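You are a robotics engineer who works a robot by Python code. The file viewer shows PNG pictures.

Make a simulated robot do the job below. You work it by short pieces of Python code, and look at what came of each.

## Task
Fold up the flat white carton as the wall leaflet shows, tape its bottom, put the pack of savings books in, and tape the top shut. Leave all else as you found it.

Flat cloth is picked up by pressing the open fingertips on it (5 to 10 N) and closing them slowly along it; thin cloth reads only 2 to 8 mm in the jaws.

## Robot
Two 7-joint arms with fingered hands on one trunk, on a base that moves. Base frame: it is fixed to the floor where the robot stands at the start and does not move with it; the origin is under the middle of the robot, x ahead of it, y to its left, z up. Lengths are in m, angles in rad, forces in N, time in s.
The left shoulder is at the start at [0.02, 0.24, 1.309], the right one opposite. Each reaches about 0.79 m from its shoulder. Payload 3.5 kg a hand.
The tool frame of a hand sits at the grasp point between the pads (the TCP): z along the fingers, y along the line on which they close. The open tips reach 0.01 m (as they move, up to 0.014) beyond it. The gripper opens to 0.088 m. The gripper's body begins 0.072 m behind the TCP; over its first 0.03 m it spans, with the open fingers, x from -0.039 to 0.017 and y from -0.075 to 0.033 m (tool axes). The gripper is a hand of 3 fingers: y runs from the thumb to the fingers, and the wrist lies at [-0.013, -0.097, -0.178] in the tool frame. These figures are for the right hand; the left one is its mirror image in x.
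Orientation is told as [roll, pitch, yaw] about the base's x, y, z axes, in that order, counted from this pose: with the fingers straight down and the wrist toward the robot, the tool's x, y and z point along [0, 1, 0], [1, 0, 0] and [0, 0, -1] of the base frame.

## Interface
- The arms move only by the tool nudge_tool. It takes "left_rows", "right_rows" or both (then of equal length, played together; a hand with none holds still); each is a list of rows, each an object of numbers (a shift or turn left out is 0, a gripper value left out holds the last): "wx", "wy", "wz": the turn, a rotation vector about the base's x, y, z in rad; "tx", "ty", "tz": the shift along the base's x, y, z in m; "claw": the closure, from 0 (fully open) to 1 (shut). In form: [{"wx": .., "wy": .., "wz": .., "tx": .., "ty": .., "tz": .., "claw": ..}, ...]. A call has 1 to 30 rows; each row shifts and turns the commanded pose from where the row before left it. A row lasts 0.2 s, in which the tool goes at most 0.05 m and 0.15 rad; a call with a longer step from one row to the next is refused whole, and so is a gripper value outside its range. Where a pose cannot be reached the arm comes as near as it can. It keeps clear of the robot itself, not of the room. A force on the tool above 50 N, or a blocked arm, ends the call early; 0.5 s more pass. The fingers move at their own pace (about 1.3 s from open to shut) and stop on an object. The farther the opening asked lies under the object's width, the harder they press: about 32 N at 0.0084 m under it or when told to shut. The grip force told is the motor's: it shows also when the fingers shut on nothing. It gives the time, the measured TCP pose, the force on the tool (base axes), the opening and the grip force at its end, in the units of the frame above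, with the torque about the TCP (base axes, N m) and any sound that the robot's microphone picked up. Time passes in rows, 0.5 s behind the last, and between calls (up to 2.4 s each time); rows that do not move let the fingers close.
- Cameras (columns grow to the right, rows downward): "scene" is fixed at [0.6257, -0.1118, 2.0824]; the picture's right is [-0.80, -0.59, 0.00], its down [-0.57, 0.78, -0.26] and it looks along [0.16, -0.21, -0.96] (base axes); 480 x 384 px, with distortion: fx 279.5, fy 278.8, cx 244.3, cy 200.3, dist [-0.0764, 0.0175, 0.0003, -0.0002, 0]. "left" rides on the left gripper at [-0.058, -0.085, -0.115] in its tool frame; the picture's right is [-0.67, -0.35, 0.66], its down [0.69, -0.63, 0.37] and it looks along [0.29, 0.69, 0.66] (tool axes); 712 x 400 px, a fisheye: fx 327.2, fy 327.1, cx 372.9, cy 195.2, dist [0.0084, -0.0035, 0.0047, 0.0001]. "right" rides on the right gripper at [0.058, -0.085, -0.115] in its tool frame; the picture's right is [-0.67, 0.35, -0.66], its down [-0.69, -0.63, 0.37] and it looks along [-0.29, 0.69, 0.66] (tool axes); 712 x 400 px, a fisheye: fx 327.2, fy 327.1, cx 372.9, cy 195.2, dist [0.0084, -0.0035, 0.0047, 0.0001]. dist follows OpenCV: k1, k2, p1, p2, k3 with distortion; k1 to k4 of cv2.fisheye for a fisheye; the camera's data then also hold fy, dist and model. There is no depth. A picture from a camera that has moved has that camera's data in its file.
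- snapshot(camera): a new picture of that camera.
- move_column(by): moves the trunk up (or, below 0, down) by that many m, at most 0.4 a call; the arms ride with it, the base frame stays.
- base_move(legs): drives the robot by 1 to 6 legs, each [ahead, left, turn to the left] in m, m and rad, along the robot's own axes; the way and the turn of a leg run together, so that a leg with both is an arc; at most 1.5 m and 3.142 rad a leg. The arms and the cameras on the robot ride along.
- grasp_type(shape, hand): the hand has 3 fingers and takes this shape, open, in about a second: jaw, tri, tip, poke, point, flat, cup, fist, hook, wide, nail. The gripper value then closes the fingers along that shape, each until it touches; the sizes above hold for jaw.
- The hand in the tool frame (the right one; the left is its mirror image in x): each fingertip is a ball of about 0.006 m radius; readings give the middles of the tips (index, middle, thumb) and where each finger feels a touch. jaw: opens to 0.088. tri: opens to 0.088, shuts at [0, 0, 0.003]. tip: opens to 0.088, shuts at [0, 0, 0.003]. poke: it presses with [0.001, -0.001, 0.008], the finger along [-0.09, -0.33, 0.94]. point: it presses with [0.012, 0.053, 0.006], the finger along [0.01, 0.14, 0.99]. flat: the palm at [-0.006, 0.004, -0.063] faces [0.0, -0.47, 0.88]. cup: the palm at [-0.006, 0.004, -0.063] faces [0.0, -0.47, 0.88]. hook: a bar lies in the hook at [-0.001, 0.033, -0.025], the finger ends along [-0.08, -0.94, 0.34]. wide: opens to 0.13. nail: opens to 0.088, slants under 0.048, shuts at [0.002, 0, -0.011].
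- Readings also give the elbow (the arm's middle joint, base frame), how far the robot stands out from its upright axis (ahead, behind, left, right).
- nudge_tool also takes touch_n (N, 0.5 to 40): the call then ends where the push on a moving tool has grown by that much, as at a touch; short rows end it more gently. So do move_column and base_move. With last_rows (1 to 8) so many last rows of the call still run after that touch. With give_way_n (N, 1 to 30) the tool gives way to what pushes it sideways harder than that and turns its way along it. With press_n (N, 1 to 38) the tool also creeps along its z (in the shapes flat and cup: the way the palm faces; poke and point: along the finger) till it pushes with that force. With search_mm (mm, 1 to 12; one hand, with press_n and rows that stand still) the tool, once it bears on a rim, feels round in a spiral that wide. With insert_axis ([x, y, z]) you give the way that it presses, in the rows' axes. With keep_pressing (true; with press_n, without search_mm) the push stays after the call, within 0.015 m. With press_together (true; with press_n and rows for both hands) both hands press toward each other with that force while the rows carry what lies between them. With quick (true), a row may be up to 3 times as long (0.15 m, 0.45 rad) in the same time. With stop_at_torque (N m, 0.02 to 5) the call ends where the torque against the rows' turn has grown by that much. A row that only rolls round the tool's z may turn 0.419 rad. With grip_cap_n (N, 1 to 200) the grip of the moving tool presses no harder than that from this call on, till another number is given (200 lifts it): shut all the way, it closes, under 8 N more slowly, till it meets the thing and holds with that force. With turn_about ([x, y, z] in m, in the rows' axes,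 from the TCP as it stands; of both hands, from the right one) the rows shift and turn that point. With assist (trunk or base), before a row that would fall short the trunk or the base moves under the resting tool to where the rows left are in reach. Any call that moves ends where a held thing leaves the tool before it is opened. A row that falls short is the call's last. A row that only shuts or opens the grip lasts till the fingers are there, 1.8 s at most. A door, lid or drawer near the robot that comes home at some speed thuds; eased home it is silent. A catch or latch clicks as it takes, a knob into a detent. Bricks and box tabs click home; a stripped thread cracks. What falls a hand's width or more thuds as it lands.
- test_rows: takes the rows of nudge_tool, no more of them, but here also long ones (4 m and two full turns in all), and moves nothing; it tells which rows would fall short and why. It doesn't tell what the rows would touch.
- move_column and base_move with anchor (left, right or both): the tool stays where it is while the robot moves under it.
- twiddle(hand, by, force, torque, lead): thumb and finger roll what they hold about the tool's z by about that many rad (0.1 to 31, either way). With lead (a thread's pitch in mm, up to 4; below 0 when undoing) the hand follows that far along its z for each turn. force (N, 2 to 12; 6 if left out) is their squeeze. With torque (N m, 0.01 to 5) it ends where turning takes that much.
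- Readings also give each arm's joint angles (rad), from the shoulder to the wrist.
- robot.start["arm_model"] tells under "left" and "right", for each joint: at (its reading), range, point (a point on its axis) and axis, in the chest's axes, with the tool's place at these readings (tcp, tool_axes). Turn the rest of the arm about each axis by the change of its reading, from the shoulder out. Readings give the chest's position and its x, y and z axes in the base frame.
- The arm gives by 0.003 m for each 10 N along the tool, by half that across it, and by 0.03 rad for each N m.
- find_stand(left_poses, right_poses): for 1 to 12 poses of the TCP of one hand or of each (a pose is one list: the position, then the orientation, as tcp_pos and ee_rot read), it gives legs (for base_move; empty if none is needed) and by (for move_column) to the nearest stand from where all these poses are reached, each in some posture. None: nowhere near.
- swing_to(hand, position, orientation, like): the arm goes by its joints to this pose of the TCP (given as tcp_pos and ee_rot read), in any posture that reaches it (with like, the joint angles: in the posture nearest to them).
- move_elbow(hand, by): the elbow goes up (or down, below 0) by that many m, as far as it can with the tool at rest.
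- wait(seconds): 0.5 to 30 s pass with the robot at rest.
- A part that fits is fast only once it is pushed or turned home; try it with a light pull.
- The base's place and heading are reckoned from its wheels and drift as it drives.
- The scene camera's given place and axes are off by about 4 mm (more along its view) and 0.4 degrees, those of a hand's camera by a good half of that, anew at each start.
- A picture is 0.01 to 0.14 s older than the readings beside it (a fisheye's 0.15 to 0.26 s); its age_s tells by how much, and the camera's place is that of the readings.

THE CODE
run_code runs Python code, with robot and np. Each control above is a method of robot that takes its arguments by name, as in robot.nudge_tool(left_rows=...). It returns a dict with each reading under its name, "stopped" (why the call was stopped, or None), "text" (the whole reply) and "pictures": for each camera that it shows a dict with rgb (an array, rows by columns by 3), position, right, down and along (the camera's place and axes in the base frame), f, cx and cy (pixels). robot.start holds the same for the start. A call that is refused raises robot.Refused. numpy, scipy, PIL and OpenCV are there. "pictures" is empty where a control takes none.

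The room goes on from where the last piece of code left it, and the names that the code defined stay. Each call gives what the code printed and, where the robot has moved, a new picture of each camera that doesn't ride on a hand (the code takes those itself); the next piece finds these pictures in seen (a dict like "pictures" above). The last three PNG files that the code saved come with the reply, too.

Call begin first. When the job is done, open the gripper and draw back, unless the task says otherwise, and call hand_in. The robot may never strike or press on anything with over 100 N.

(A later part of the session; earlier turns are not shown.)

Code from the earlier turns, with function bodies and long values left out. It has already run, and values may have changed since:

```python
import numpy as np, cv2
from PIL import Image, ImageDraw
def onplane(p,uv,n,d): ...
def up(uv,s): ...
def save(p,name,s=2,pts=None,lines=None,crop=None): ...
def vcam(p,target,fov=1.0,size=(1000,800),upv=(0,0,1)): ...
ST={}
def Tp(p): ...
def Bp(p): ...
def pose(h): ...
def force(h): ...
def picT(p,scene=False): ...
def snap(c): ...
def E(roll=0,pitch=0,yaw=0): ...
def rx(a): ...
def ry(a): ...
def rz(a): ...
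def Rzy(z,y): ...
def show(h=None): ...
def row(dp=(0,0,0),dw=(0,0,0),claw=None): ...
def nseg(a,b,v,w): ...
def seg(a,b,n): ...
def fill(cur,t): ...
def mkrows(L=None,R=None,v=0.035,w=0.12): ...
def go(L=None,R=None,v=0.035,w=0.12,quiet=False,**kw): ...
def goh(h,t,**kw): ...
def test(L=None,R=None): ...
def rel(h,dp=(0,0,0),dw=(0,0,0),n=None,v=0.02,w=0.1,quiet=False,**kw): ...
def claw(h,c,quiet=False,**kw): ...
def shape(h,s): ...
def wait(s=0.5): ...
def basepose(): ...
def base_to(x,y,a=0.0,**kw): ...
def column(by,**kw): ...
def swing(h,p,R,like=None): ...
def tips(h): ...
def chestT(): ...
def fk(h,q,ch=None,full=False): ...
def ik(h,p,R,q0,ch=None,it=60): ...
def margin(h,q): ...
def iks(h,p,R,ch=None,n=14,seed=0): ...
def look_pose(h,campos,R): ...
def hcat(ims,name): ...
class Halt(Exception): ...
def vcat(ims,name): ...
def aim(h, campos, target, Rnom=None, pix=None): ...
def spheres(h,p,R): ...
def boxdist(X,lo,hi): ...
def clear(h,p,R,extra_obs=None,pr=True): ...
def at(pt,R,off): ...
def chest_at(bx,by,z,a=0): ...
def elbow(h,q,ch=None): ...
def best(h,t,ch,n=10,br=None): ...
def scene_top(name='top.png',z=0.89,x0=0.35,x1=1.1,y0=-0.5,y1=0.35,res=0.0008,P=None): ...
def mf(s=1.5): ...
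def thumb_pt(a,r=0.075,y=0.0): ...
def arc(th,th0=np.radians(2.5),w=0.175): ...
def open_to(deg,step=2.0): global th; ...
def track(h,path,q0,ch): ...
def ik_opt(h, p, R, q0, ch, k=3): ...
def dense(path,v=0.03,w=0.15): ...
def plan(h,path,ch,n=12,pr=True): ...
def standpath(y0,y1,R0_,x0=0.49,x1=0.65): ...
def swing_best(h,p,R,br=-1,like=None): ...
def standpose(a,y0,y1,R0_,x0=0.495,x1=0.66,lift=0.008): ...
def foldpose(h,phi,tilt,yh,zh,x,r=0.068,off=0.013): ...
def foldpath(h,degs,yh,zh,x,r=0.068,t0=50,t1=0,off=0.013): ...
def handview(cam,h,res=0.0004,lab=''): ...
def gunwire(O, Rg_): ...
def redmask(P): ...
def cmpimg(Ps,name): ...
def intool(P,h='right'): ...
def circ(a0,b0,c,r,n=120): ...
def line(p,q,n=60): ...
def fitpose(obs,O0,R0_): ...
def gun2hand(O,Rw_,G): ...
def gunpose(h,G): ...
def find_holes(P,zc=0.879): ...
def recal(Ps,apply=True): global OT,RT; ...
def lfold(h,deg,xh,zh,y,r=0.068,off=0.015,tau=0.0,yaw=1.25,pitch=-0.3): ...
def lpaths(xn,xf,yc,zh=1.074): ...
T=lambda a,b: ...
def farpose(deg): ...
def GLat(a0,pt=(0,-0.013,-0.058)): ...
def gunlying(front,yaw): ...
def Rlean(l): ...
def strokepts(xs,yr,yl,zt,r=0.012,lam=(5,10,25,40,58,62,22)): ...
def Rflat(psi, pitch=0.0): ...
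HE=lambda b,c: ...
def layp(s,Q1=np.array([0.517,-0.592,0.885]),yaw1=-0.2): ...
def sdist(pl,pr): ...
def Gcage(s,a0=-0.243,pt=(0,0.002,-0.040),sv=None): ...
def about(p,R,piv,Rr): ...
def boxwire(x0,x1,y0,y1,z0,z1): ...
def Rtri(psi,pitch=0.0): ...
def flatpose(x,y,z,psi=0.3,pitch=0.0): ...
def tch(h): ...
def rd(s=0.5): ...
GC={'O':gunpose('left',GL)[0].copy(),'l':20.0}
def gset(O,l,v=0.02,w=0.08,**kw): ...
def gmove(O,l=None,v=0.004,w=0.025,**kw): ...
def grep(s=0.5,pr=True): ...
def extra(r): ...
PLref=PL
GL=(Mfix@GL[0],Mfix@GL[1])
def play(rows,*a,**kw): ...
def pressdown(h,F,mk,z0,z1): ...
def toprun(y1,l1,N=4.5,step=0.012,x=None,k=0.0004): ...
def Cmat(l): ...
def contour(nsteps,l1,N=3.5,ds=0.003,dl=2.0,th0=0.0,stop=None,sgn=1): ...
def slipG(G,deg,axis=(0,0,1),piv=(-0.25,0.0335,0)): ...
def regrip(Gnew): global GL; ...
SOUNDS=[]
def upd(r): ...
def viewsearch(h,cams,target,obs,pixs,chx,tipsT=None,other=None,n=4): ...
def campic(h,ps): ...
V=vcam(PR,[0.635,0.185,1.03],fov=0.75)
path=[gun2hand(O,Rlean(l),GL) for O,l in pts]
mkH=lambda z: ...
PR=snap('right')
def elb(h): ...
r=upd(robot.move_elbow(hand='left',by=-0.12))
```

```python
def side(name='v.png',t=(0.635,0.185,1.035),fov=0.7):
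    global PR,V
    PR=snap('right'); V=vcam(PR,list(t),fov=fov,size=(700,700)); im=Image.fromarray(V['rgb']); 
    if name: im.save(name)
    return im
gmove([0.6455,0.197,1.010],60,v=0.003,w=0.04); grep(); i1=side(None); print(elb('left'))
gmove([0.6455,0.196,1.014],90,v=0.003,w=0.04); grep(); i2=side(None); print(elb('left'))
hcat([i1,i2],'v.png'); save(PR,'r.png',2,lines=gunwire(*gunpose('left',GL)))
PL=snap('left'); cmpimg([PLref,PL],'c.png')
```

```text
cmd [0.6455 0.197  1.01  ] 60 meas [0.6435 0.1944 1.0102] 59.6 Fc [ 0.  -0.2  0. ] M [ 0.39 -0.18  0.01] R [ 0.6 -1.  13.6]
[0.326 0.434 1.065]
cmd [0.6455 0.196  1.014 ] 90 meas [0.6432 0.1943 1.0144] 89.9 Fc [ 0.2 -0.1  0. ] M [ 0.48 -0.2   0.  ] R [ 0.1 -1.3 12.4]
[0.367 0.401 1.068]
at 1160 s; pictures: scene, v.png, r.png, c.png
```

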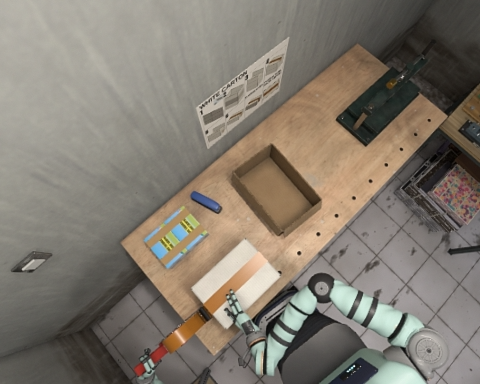

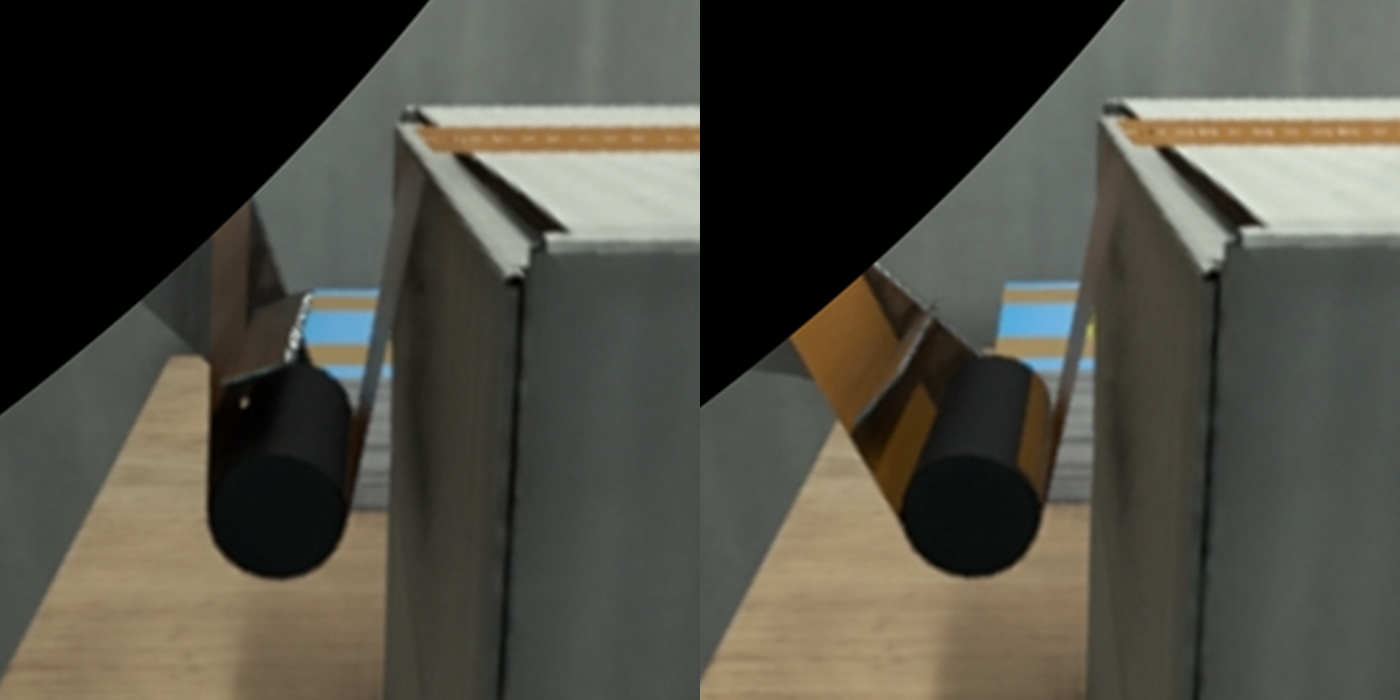

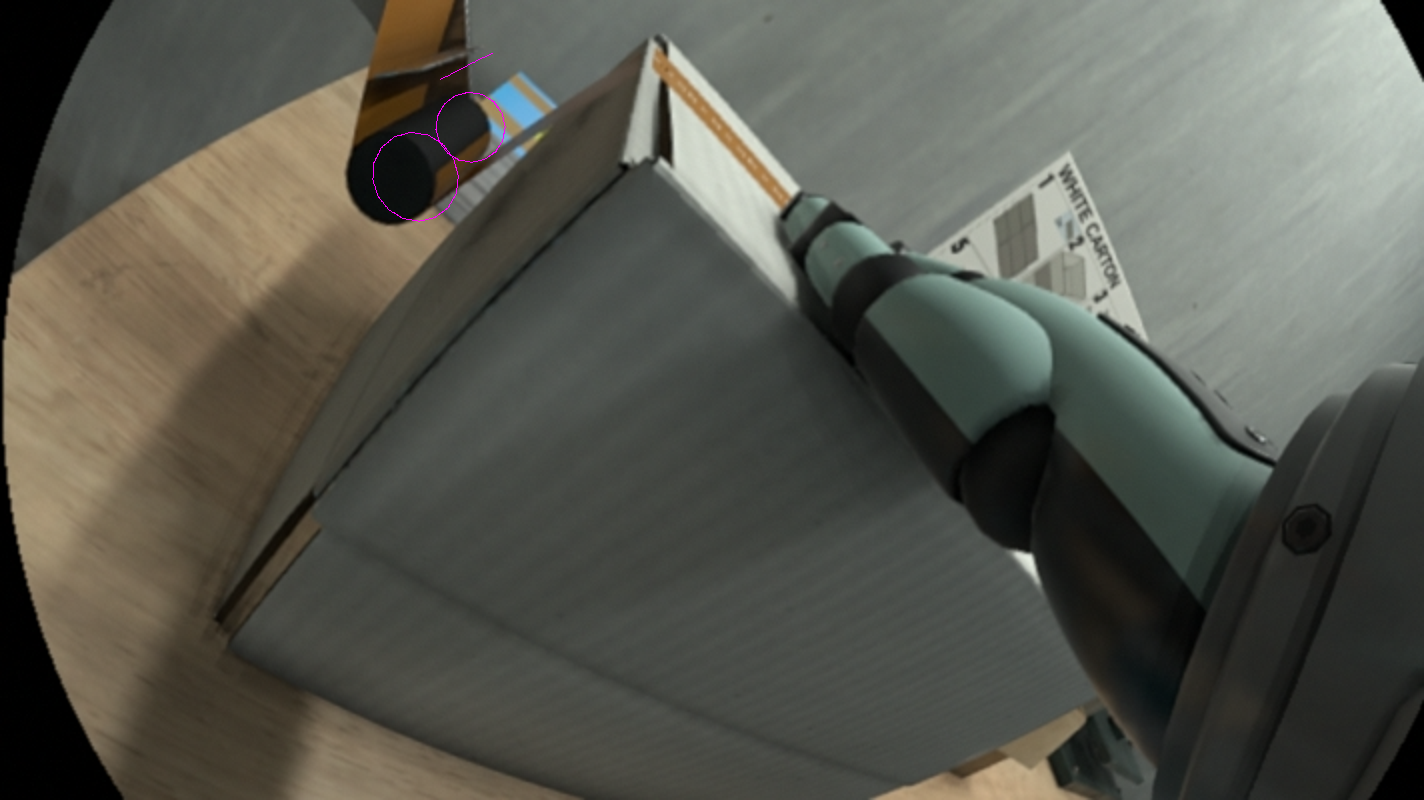

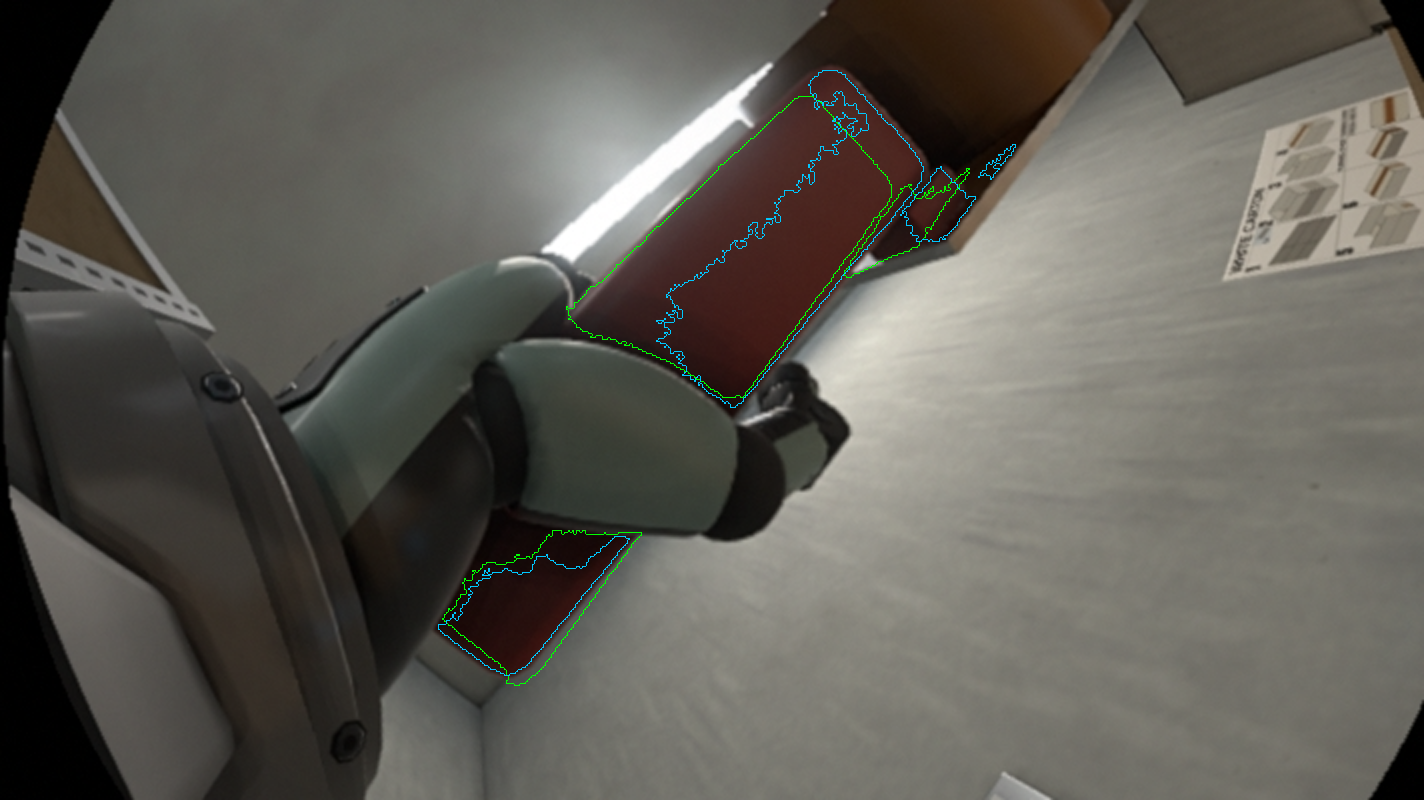

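```python
gmove([0.6455,0.190,1.062],92,v=0.004); grep(); i1=side(None)
for k in range(10):
    gmove(GC['O']+[0,-0.0015,0],v=0.002); Fc,O=grep(0.5)
    if Fc[1]>4.5: break
i2=side(None); hcat([i1,i2],'v.png')
```

```text
cmd [0.6455 0.19   1.062 ] 92 meas [0.6438 0.1884 1.0625] 91.8 Fc [ 0.2  0.3 -0.1] M [ 0.48 -0.22 -0.02] R [ 0.9 -1.6 12.9]
cmd [0.6455 0.1885 1.062 ] 92 meas [0.6438 0.1864 1.0626] 91.8 Fc [-0.1  0.2  0.2] M [ 0.51 -0.22 -0.02] R [ 0.4 -1.3 12.5]
cmd [0.6455 0.187  1.062 ] 92 meas [0.6437 0.1849 1.0621] 91.8 Fc [-0.2  0.3  0. ] M [ 0.46 -0.2   0.03] R [ 0.1 -1.  12.2]
cmd [0.6455 0.1855 1.062 ] 92 meas [0.6426 0.184  1.0632] 91.7 Fc [-0.3 -0.4 -0.1] M [ 0.46 -0.22 -0.01] R [-0.4 -1.2 12.4]
cmd [0.6455 0.184  1.062 ] 92 meas [0.6429 0.1816 1.0633] 91.7 Fc [ 0.2 -0.3  0. ] M [ 0.46 -0.27  0.  ] R [-0.3 -1.  12.8]
cmd [0.6455 0.1825 1.062 ] 92 meas [0.6421 0.1802 1.0613] 91.6 Fc [0.1 0.6 0. ] M [ 0.55 -0.19 -0.04] R [ 0.6 -1.3 12.2]
cmd [0.6455 0.181  1.062 ] 92 meas [0.6414 0.1801 1.0605] 91.6 Fc [-0.1  3.   0.4] M [ 0.57 -0.24 -0.12] R [ 0.2 -1.7 12.4]
   SOUND: heard: rip
cmd [0.6455 0.1795 1.062 ] 92 meas [0.6405 0.1803 1.0603] 91.3 Fc [0.6 6.6 0.1] M [ 0.77 -0.25 -0.27] R [ 0.6 -1.8 13.1]
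at 1172 s; pictures: scene, v.png
```

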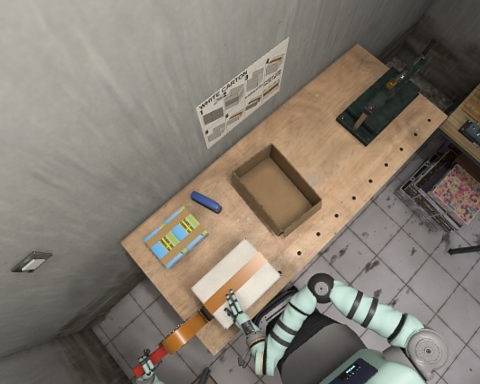

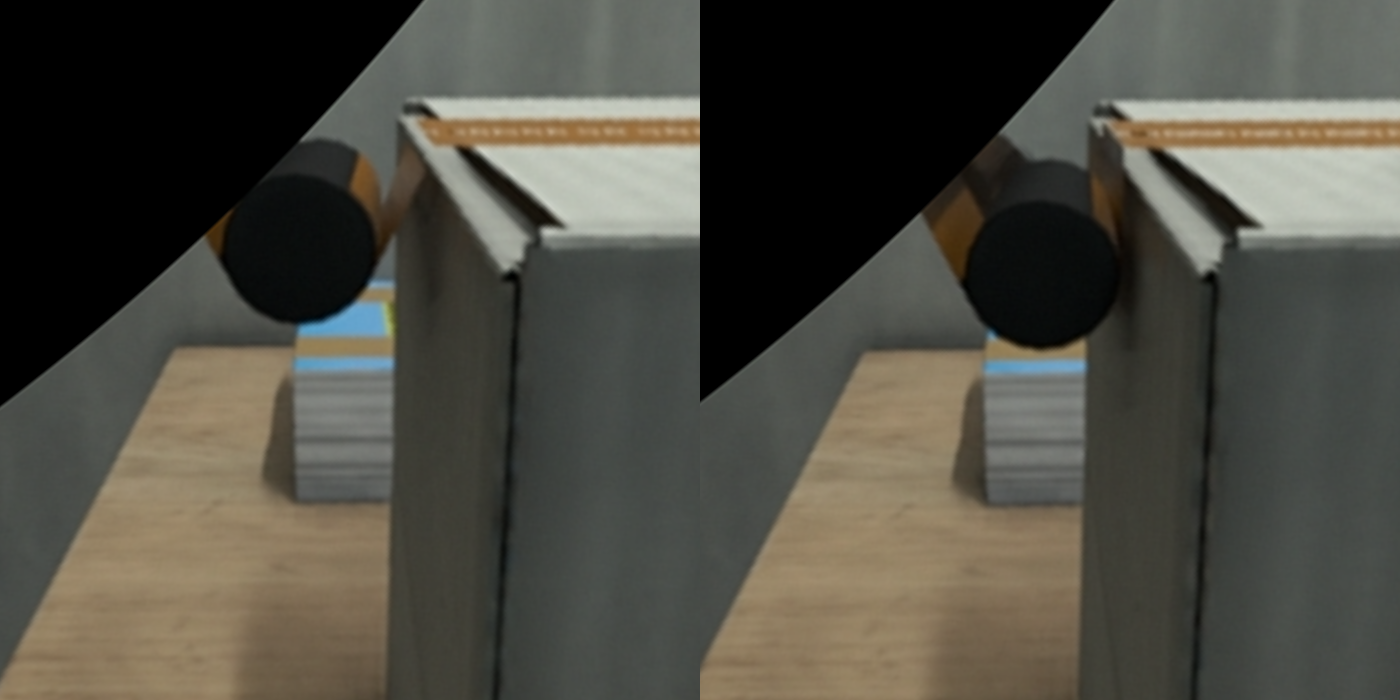

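```python
ims=[]
for k in range(4):
    Fc,O=grep(0.5,pr=False)
    dy=np.clip((Fc[1]-5.5)*0.0004,-0.001,0.001)
    gmove(GC['O']+[0,dy,-0.009],92,v=0.003); Fc,O=grep(0.5)
    if k in(1,3): ims.append(side(None))
hcat(ims,'v.png'); save(PR,'r.png',2,lines=gunwire(*gunpose('left',GL)))
```

```text
SOUND: heard: rip
cmd [0.6455 0.1799 1.053 ] 92 meas [0.6399 0.18   1.0523] 91.3 Fc [0.2 6.1 0.9] M [ 0.75 -0.19 -0.26] R [-0.8 -1.6 13.6]
cmd [0.6455 0.1804 1.044 ] 92 meas [0.6396 0.1821 1.042 ] 91.3 Fc [0.4 5.3 0.3] M [ 0.71 -0.18 -0.24] R [-0.7 -0.5 11.1]
   SOUND: heard: rip
cmd [0.6455 0.1801 1.035 ] 92 meas [0.6411 0.1791 1.035 ] 91.4 Fc [0.2 5.5 0.6] M [ 0.64 -0.19 -0.21] R [-0.8 -0.5 11.8]
cmd [0.6455 0.1801 1.026 ] 92 meas [0.6415 0.1791 1.0255] 91.4 Fc [0.2 3.7 0. ] M [ 0.64 -0.18 -0.19] R [ 0.7  0.  12.6]
at 1181 s; pictures: scene, v.png, r.png
```

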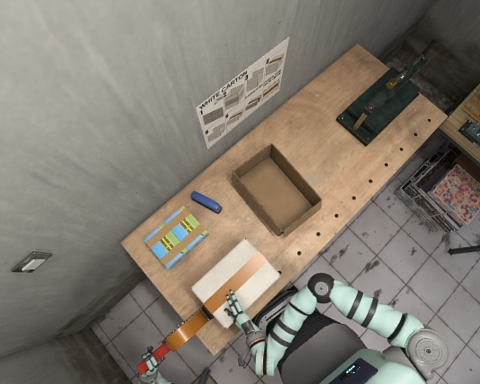

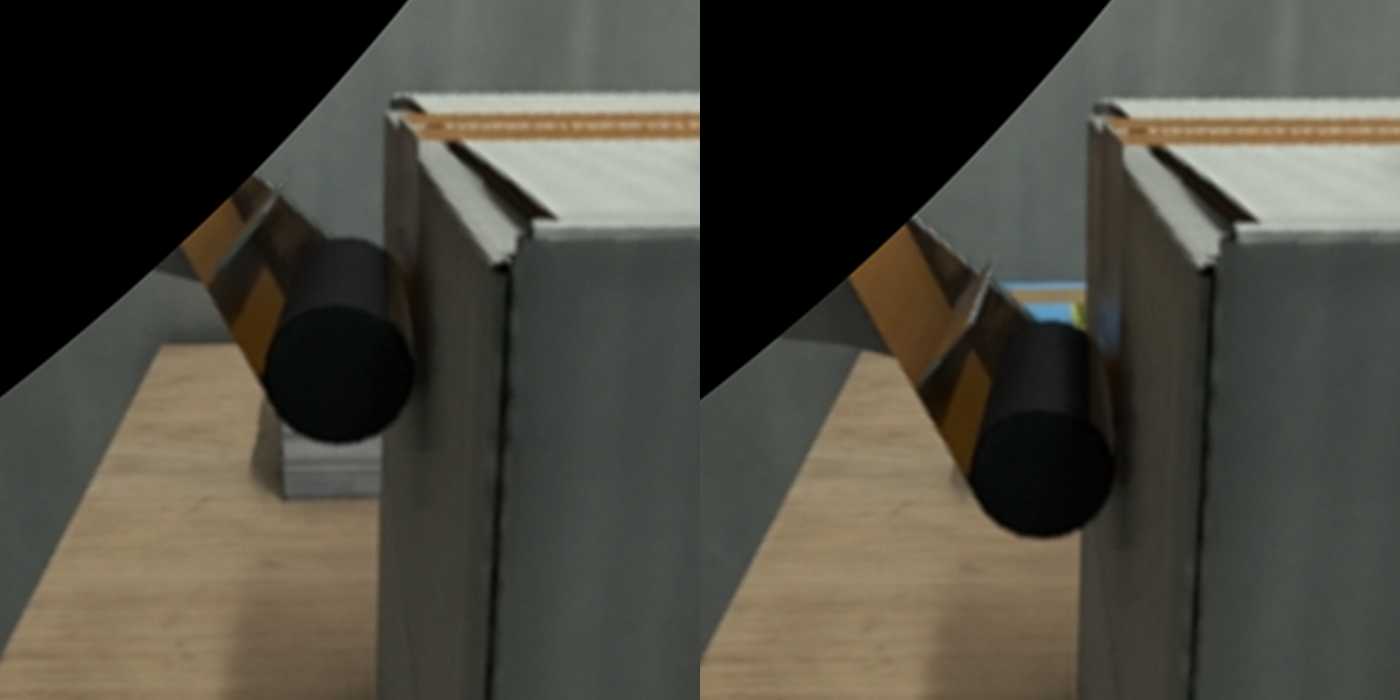

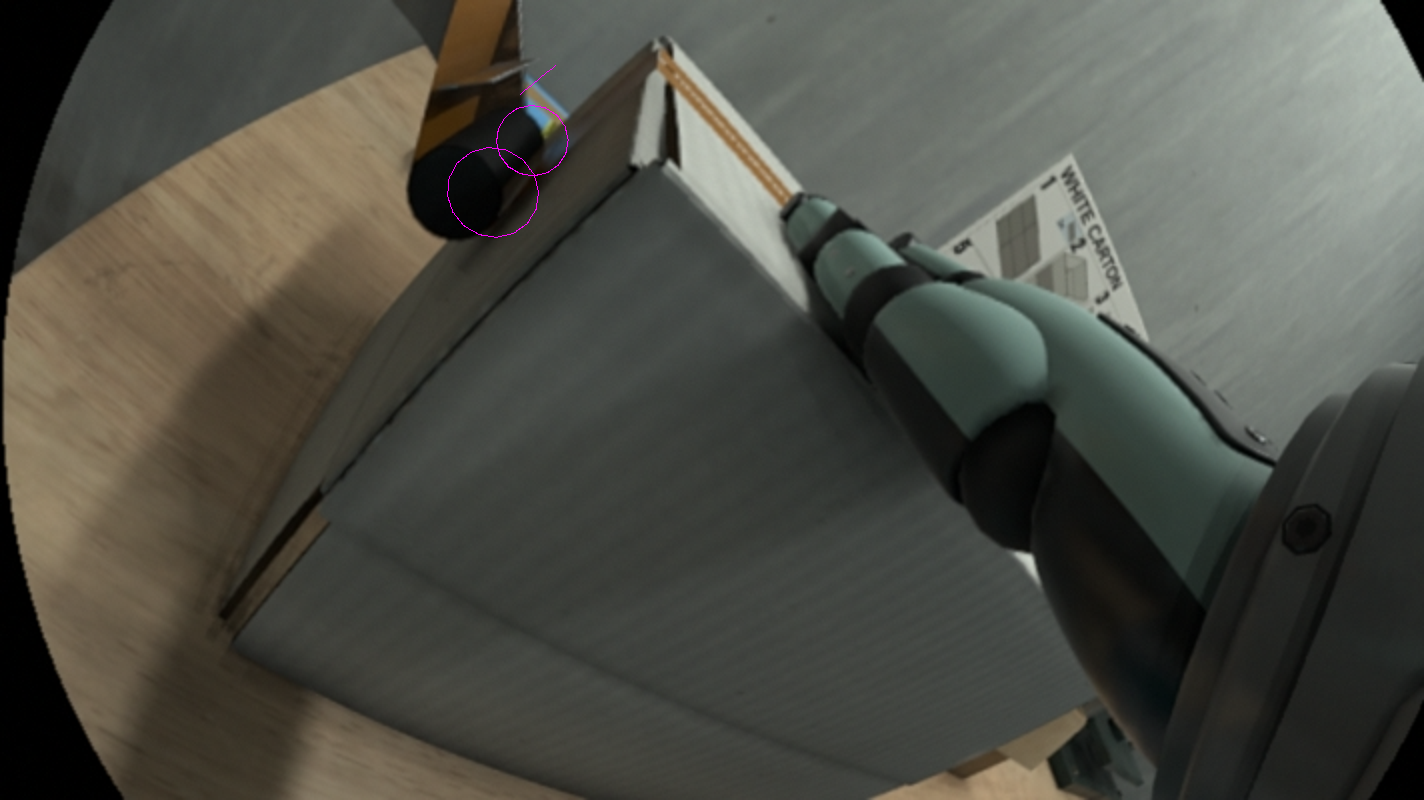

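```python
print(np.round(onplane(V,np.array([342,474.]),[1,0,0],0.615),4),np.round(onplane(V,np.array([422,148.]),[1,0,0],0.622),4))
gmove(GC['O']+[0,-0.001,0],v=0.002); grep()
gmove(GC['O']+[0,0,-0.006],v=0.003); grep()
i1=side(None); i1.save('v.png')
```

```text
[0.615  0.187  1.0182] [0.622  0.1732 1.0749]
cmd [0.6455 0.1791 1.026 ] 92 meas [0.6417 0.1796 1.0236] 91.4 Fc [0.3 5.1 0.6] M [ 0.68 -0.19 -0.22] R [ 0.8 -0.3 12.8]
cmd [0.6455 0.1791 1.02  ] 92 meas [0.6396 0.1785 1.0178] 91.4 Fc [0.1 7.8 0.8] M [ 0.78 -0.2  -0.28] R [ 0.5 -1.5 13.2]
at 1183 s; pictures: scene, v.png
```

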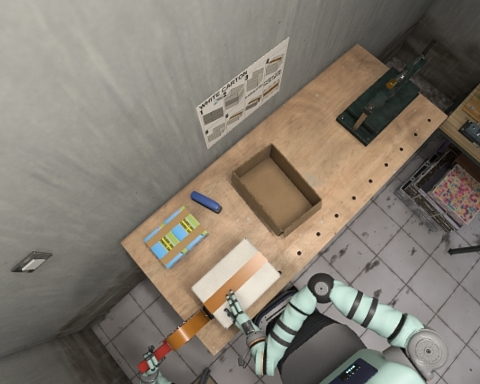

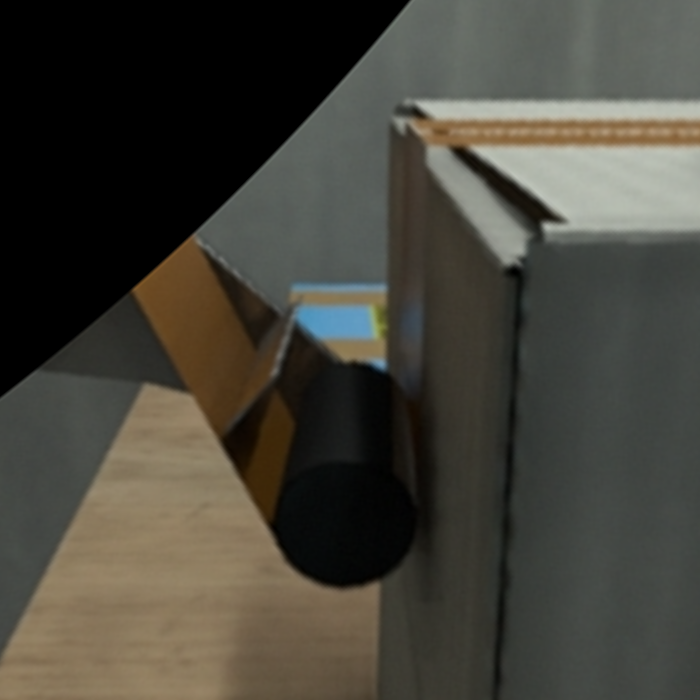

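```python
regrip((GL[0]+GL[1]@[-0.006,0,0],GL[1])); SOUNDS.clear()
gmove(GC['O']+[0,0.0025,0],v=0.002); grep()
for l in(80,68,56,48,42):
    Fc,O=grep(0.5,pr=False)
    dy=np.clip((Fc[1]-1.0)*0.0008,-0.001,0.002)
    gmove(GC['O']+[0,dy,0],l,v=0.003,w=0.035); Fc,O=grep(0.5)
    if np.linalg.norm(Fc)>5: break
print(elb('left'),ST['stands out'])
side()
```

```text
GC {'O': array([0.6455, 0.1851, 1.0198]), 'l': 91.99999999999993}
cmd [0.6455 0.1876 1.0198] 92.0 meas [0.6422 0.1856 1.0215] 91.7 Fc [ 0.4  2.  -0.1] M [ 0.63 -0.21 -0.14] R [-0.4 -0.2 13.2]
cmd [0.6455 0.1882 1.0198] 80 meas [0.6439 0.1857 1.0223] 79.8 Fc [ 0.   0.  -0.2] M [ 0.46 -0.19  0.03] R [ 0.3  0.1 11.2]
cmd [0.6455 0.1873 1.0198] 68 meas [0.6434 0.1848 1.0209] 68.2 Fc [ 0.1 -0.3 -0.2] M [ 0.42 -0.2  -0.02] R [-0.  -0.2 12.8]
cmd [0.6455 0.1864 1.0198] 56 meas [0.644  0.1824 1.0212] 56.0 Fc [ 0.4 -0.1 -0.6] M [ 0.36 -0.19 -0.01] R [ 0.1  0.2 12.5]
cmd [0.6455 0.1856 1.0198] 48 meas [0.6432 0.1824 1.0201] 47.8 Fc [0.2 0.  0.2] M [ 0.34 -0.24  0.02] R [ 0.2  0.1 12.2]
cmd [0.6455 0.1849 1.0198] 42 meas [0.6431 0.1813 1.022 ] 42.0 Fc [-0.1  0.8 -0.1] M [ 0.31 -0.26  0.  ] R [ 0.7 -0.2 12.5]
[0.342 0.451 1.092] [0.492, 0.265, 0.563, 0.312]
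at 1197 s; pictures: scene, v.png
```

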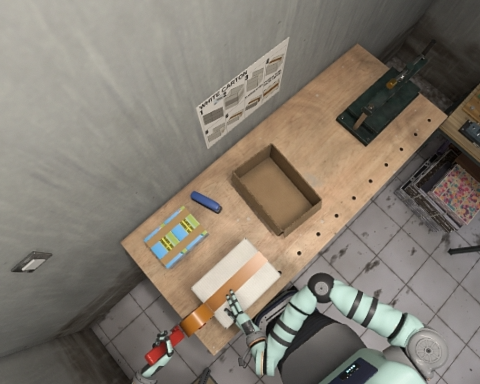

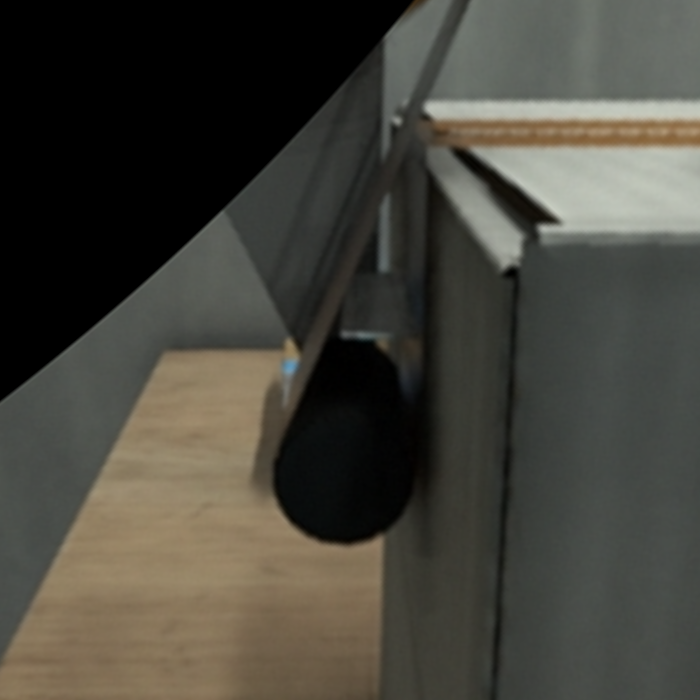

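```python
ims=[]
gmove(GC['O']+[0,-0.001,-0.004],v=0.002); grep()
for k in range(5):
    gmove(GC['O']+[0,-0.0005,0],GC['l']-3,v=0.002,w=0.02); Fc,O=grep(0.5)
    if k==1: ims.append(side(None))
    if SOUNDS or np.linalg.norm(Fc)>7: break
ims.append(side(None)); hcat(ims,'v.png')
```

```text
cmd [0.6455 0.1839 1.0158] 42 meas [0.6439 0.1815 1.017 ] 41.9 Fc [-0.2  0.9  0.4] M [ 0.46 -0.2  -0.01] R [ 0.4 -0.5 13. ]
cmd [0.6455 0.1834 1.0158] 39 meas [0.643  0.1828 1.0173] 38.7 Fc [0.8 4.2 4.5] M [ 0.57 -0.18 -0.1 ] R [-0.2 -0.1 13.2]
cmd [0.6455 0.1829 1.0158] 36 meas [0.6427 0.1847 1.0197] 35.5 Fc [0.2 7.9 8.6] M [ 0.78  0.03 -0.19] R [ 0.2 -0.9 12.6]
at 1202 s; pictures: scene, v.png
```

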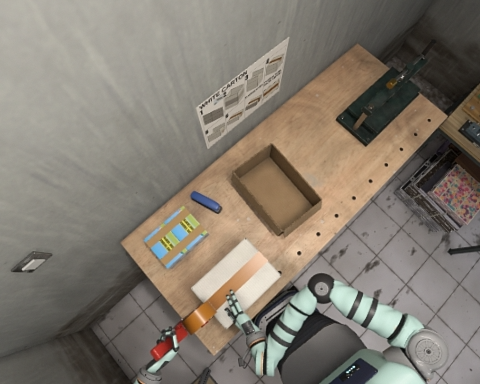

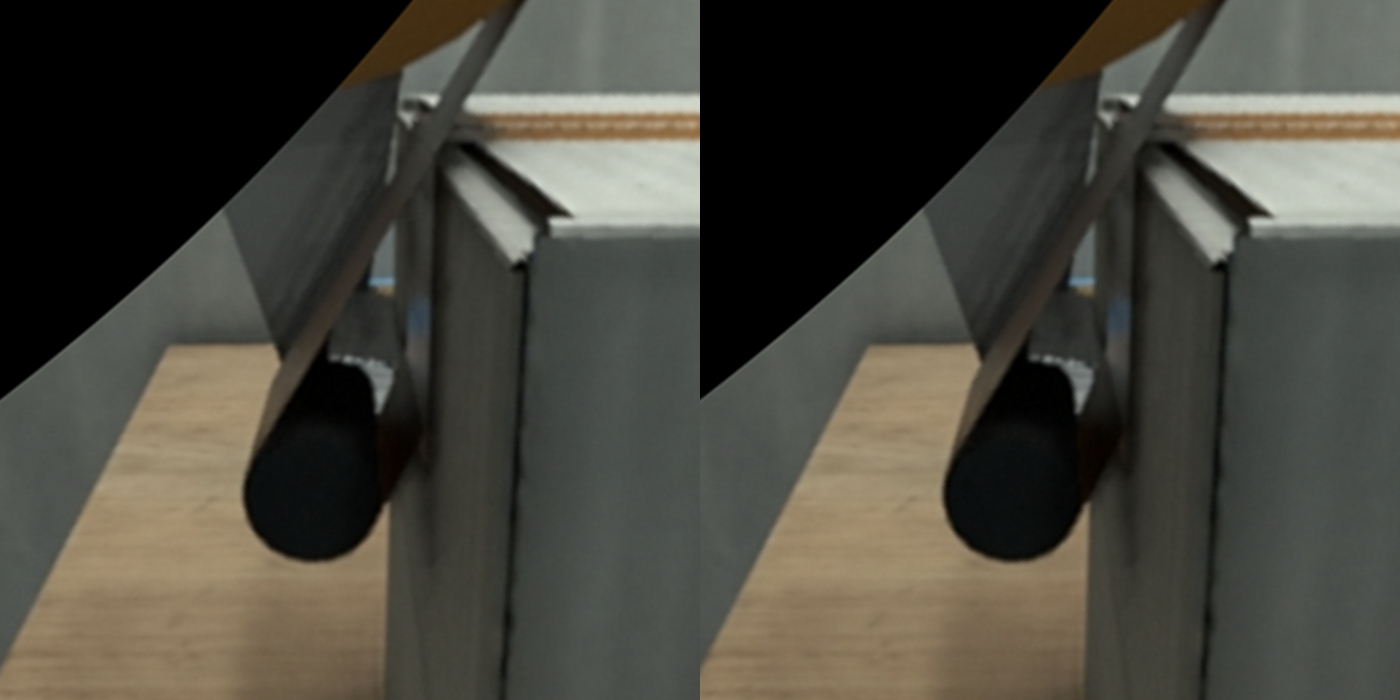

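```python
gmove(GC['O']+[0,0.002,0.004],39,v=0.002,w=0.02); grep()
gmove(GC['O']+[0,0.0,0.014],39,v=0.003,w=0.02); grep(); ims=[side(None)]
for k in range(5):
    gmove(GC['O']+[0,-0.001,0],GC['l']-2.5,v=0.002,w=0.02); Fc,O=grep(0.5)
    if SOUNDS or np.linalg.norm(Fc)>5: break
ims.append(side(None)); hcat(ims,'v.png')
```

```text
cmd [0.6455 0.1849 1.0198] 39 meas [0.6428 0.1816 1.0226] 39.0 Fc [-0.1  0.5 -0.3] M [ 0.39 -0.2   0.01] R [-0.1 -1.1 12.8]
cmd [0.6455 0.1849 1.0338] 39 meas [0.6433 0.1803 1.0359] 39.1 Fc [-0.1  0.6  0.1] M [ 0.35 -0.18 -0.01] R [ 0.2 -0.3 13.3]
cmd [0.6455 0.1839 1.0338] 36.5 meas [0.6427 0.1813 1.0367] 36.5 Fc [ 0.   1.5 -0.2] M [ 0.48 -0.21 -0.01] R [-0.1 -0.2 12.5]
   SOUND: heard: snap
cmd [0.6455 0.1829 1.0338] 34.0 meas [0.644  0.1806 1.0345] 33.9 Fc [-0.1  1.5  0.2] M [ 0.54 -0.17 -0.09] R [ 1.  -0.4 13.1]
at 1209 s; pictures: scene, v.png
```

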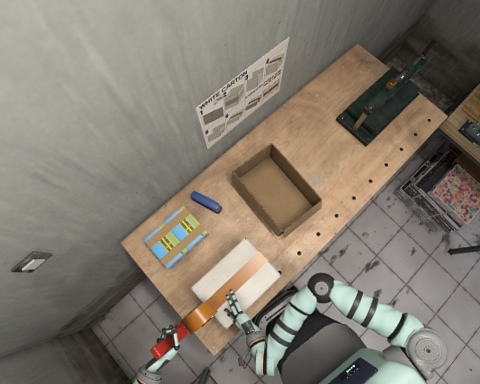

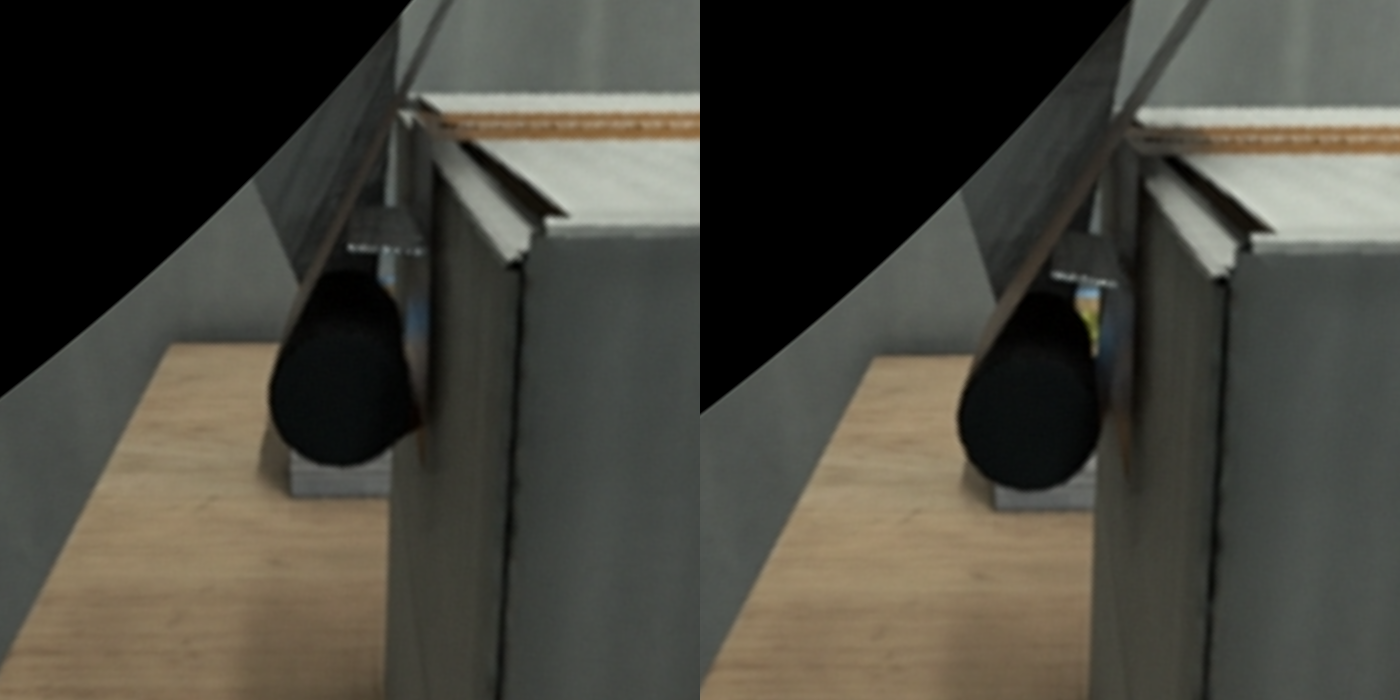

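```python
gmove(GC['O']+[0,0.012,0.0],36,v=0.003); grep()
gmove(GC['O']+[0,0.05,0.02],36,v=0.008); grep()
side('v.png'); save(PR,'r.png',2); PL=snap('left'); save(PL,'l.png',2); print(elb('left'),ST['stands out'])
```

```text
cmd [0.6455 0.1949 1.0338] 36 meas [0.645  0.1918 1.0364] 36.0 Fc [ 0.1 -0.4 -0.1] M [ 0.28 -0.22 -0.02] R [ 0.2 -0.  13.1]
cmd [0.6455 0.2449 1.0538] 36 meas [0.6464 0.2399 1.057 ] 36.1 Fc [-0.1  0.  -0.4] M [ 0.25 -0.21  0.02] R [-0.1 -0.2 12.7]
[0.352 0.477 1.137] [0.488, 0.265, 0.599, 0.312]
at 1214 s; pictures: scene, v.png, r.png, l.png
```

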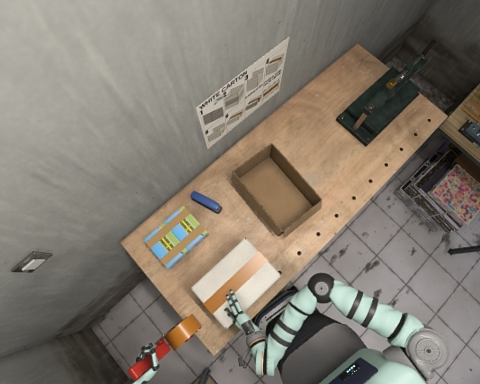

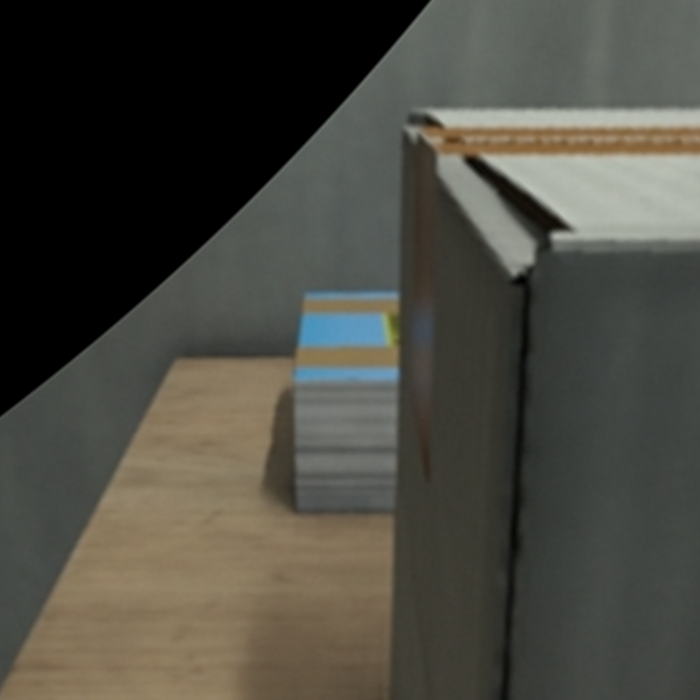

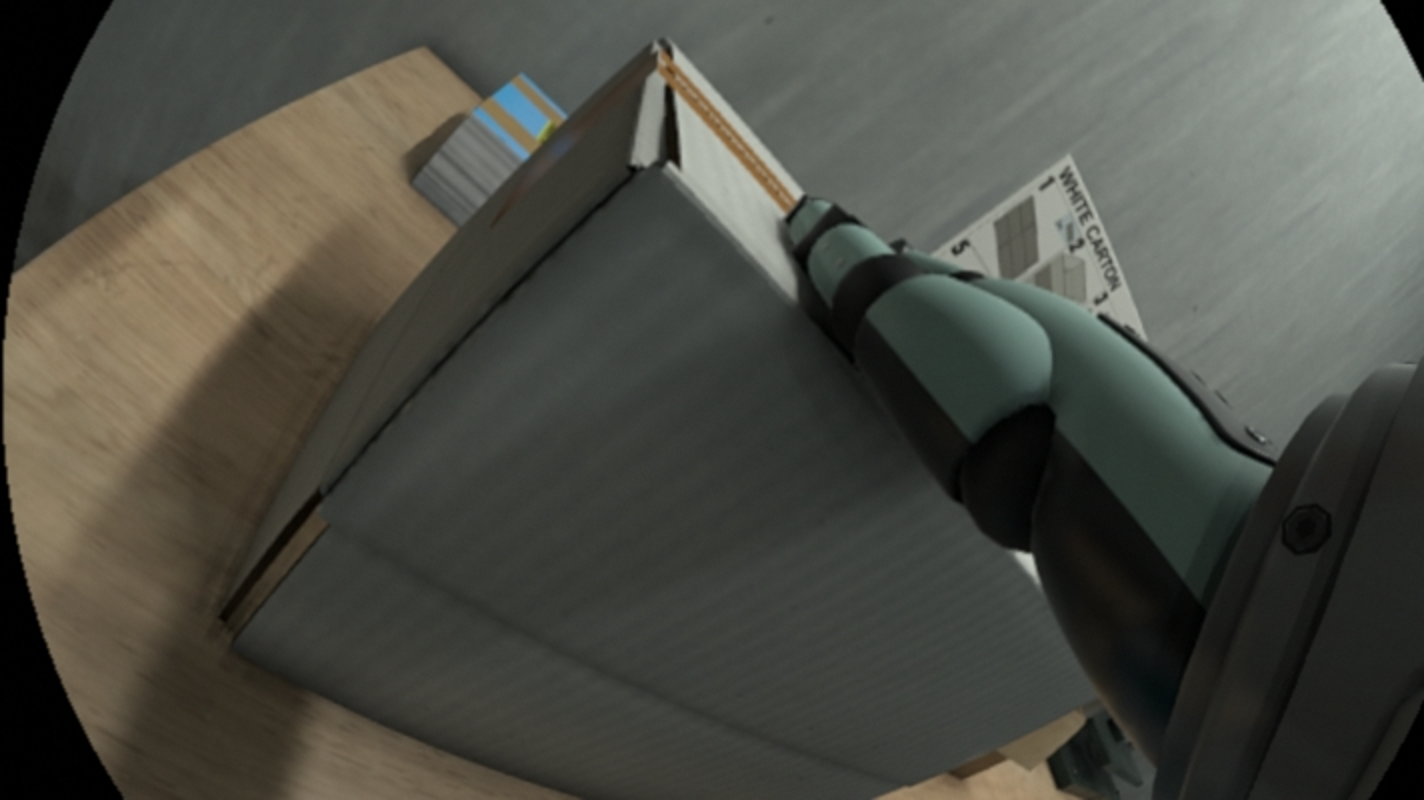

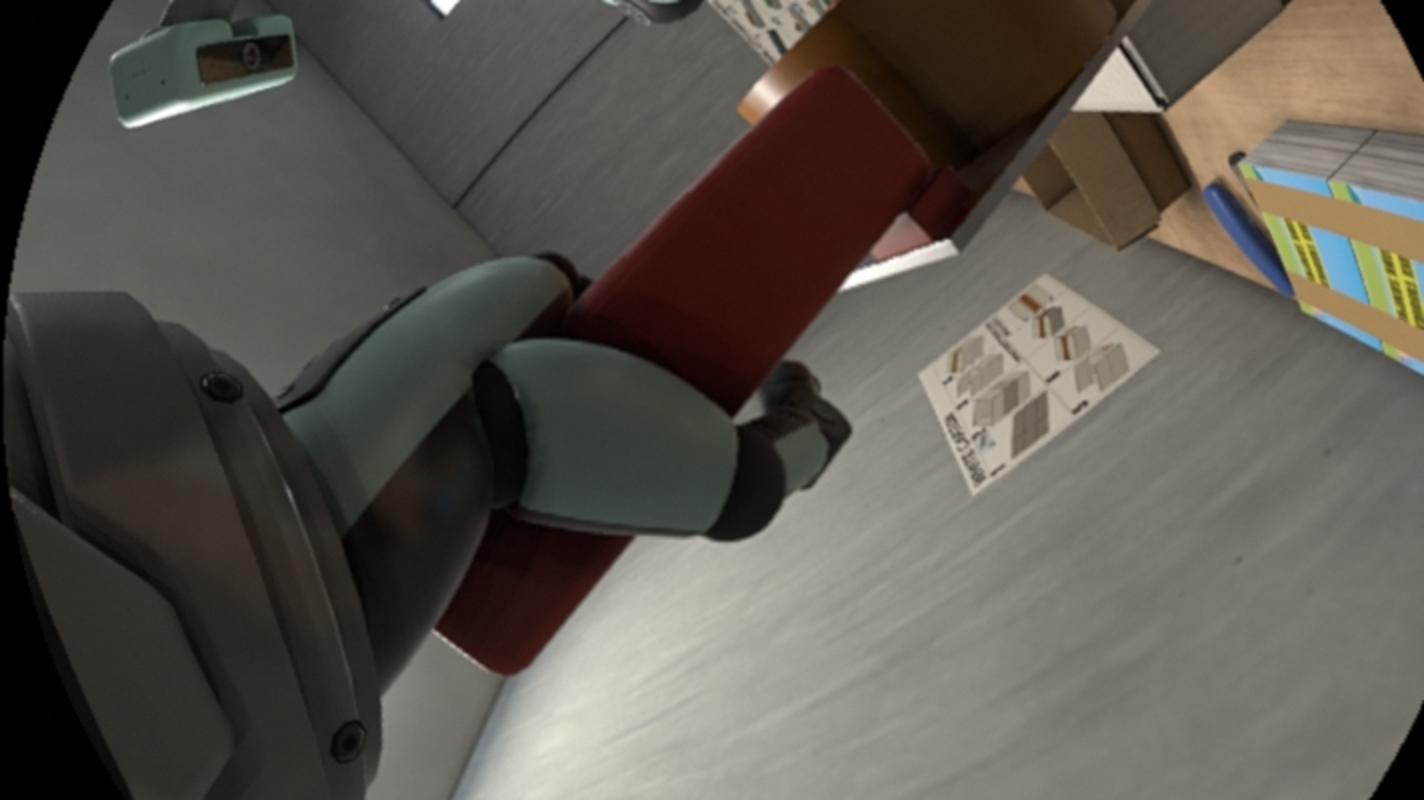

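```python
rel('right',(0,0,0.02),v=0.004,quiet=True); print(rd())
i1=side(None,t=(0.635,0.15,1.06))
pR=[flatpose(0.61,0.03,1.11,0.2,0.1),flatpose(0.58,-0.14,1.13,0.4,0.2),flatpose(0.56,-0.27,1.15,0.45,0.3)]
test(R=pR); go(R=pR,v=0.02,w=0.08,quiet=True)
gset([0.63,0.21,1.15],22,v=0.015,w=0.05); print(elb('left'),ST['stands out'])
show(); PR=snap('right'); save(PR,'r.png',2); i1.save('v.png')
scene_top('t.png',1.072,0.45,0.85,-0.2,0.3,0.0006);
```

```text
(array([-0.2,  0.1, -4.2]), array([0.2, 0.3, 0.4]))
TEST 6 every row is in reach
right fingertips at the last pose, as now bent (base frame): [[0.521, -0.401, 1.155], [0.532, -0.418, 1.151], [0.479, -0.385, 1.166]]
[0.4   0.485 1.233] [0.487, 0.265, 0.574, 0.593]
left p [0.6779 0.2371 1.3867] rpy [ 1.392  0.123 -2.105] F [-0.1 -0.1 -3.5] M [ 0.14 -0.23  0.  ] w 0.0 g 0.1 fist q [ 0.73  1.2   0.16  1.76 -1.49  1.4   0.78]
right p [ 0.5248 -0.3153  1.1207] rpy [-0.051 -0.221  0.467] F [0.1 0.9 0.7] M [-0.01 -0.   -0.01] w 0.0807 g 0.1 flat q [ 1.97  1.81 -2.19  2.33  1.2  -0.4   0.68]
at 1224 s; pictures: scene, r.png, v.png, t.png
```

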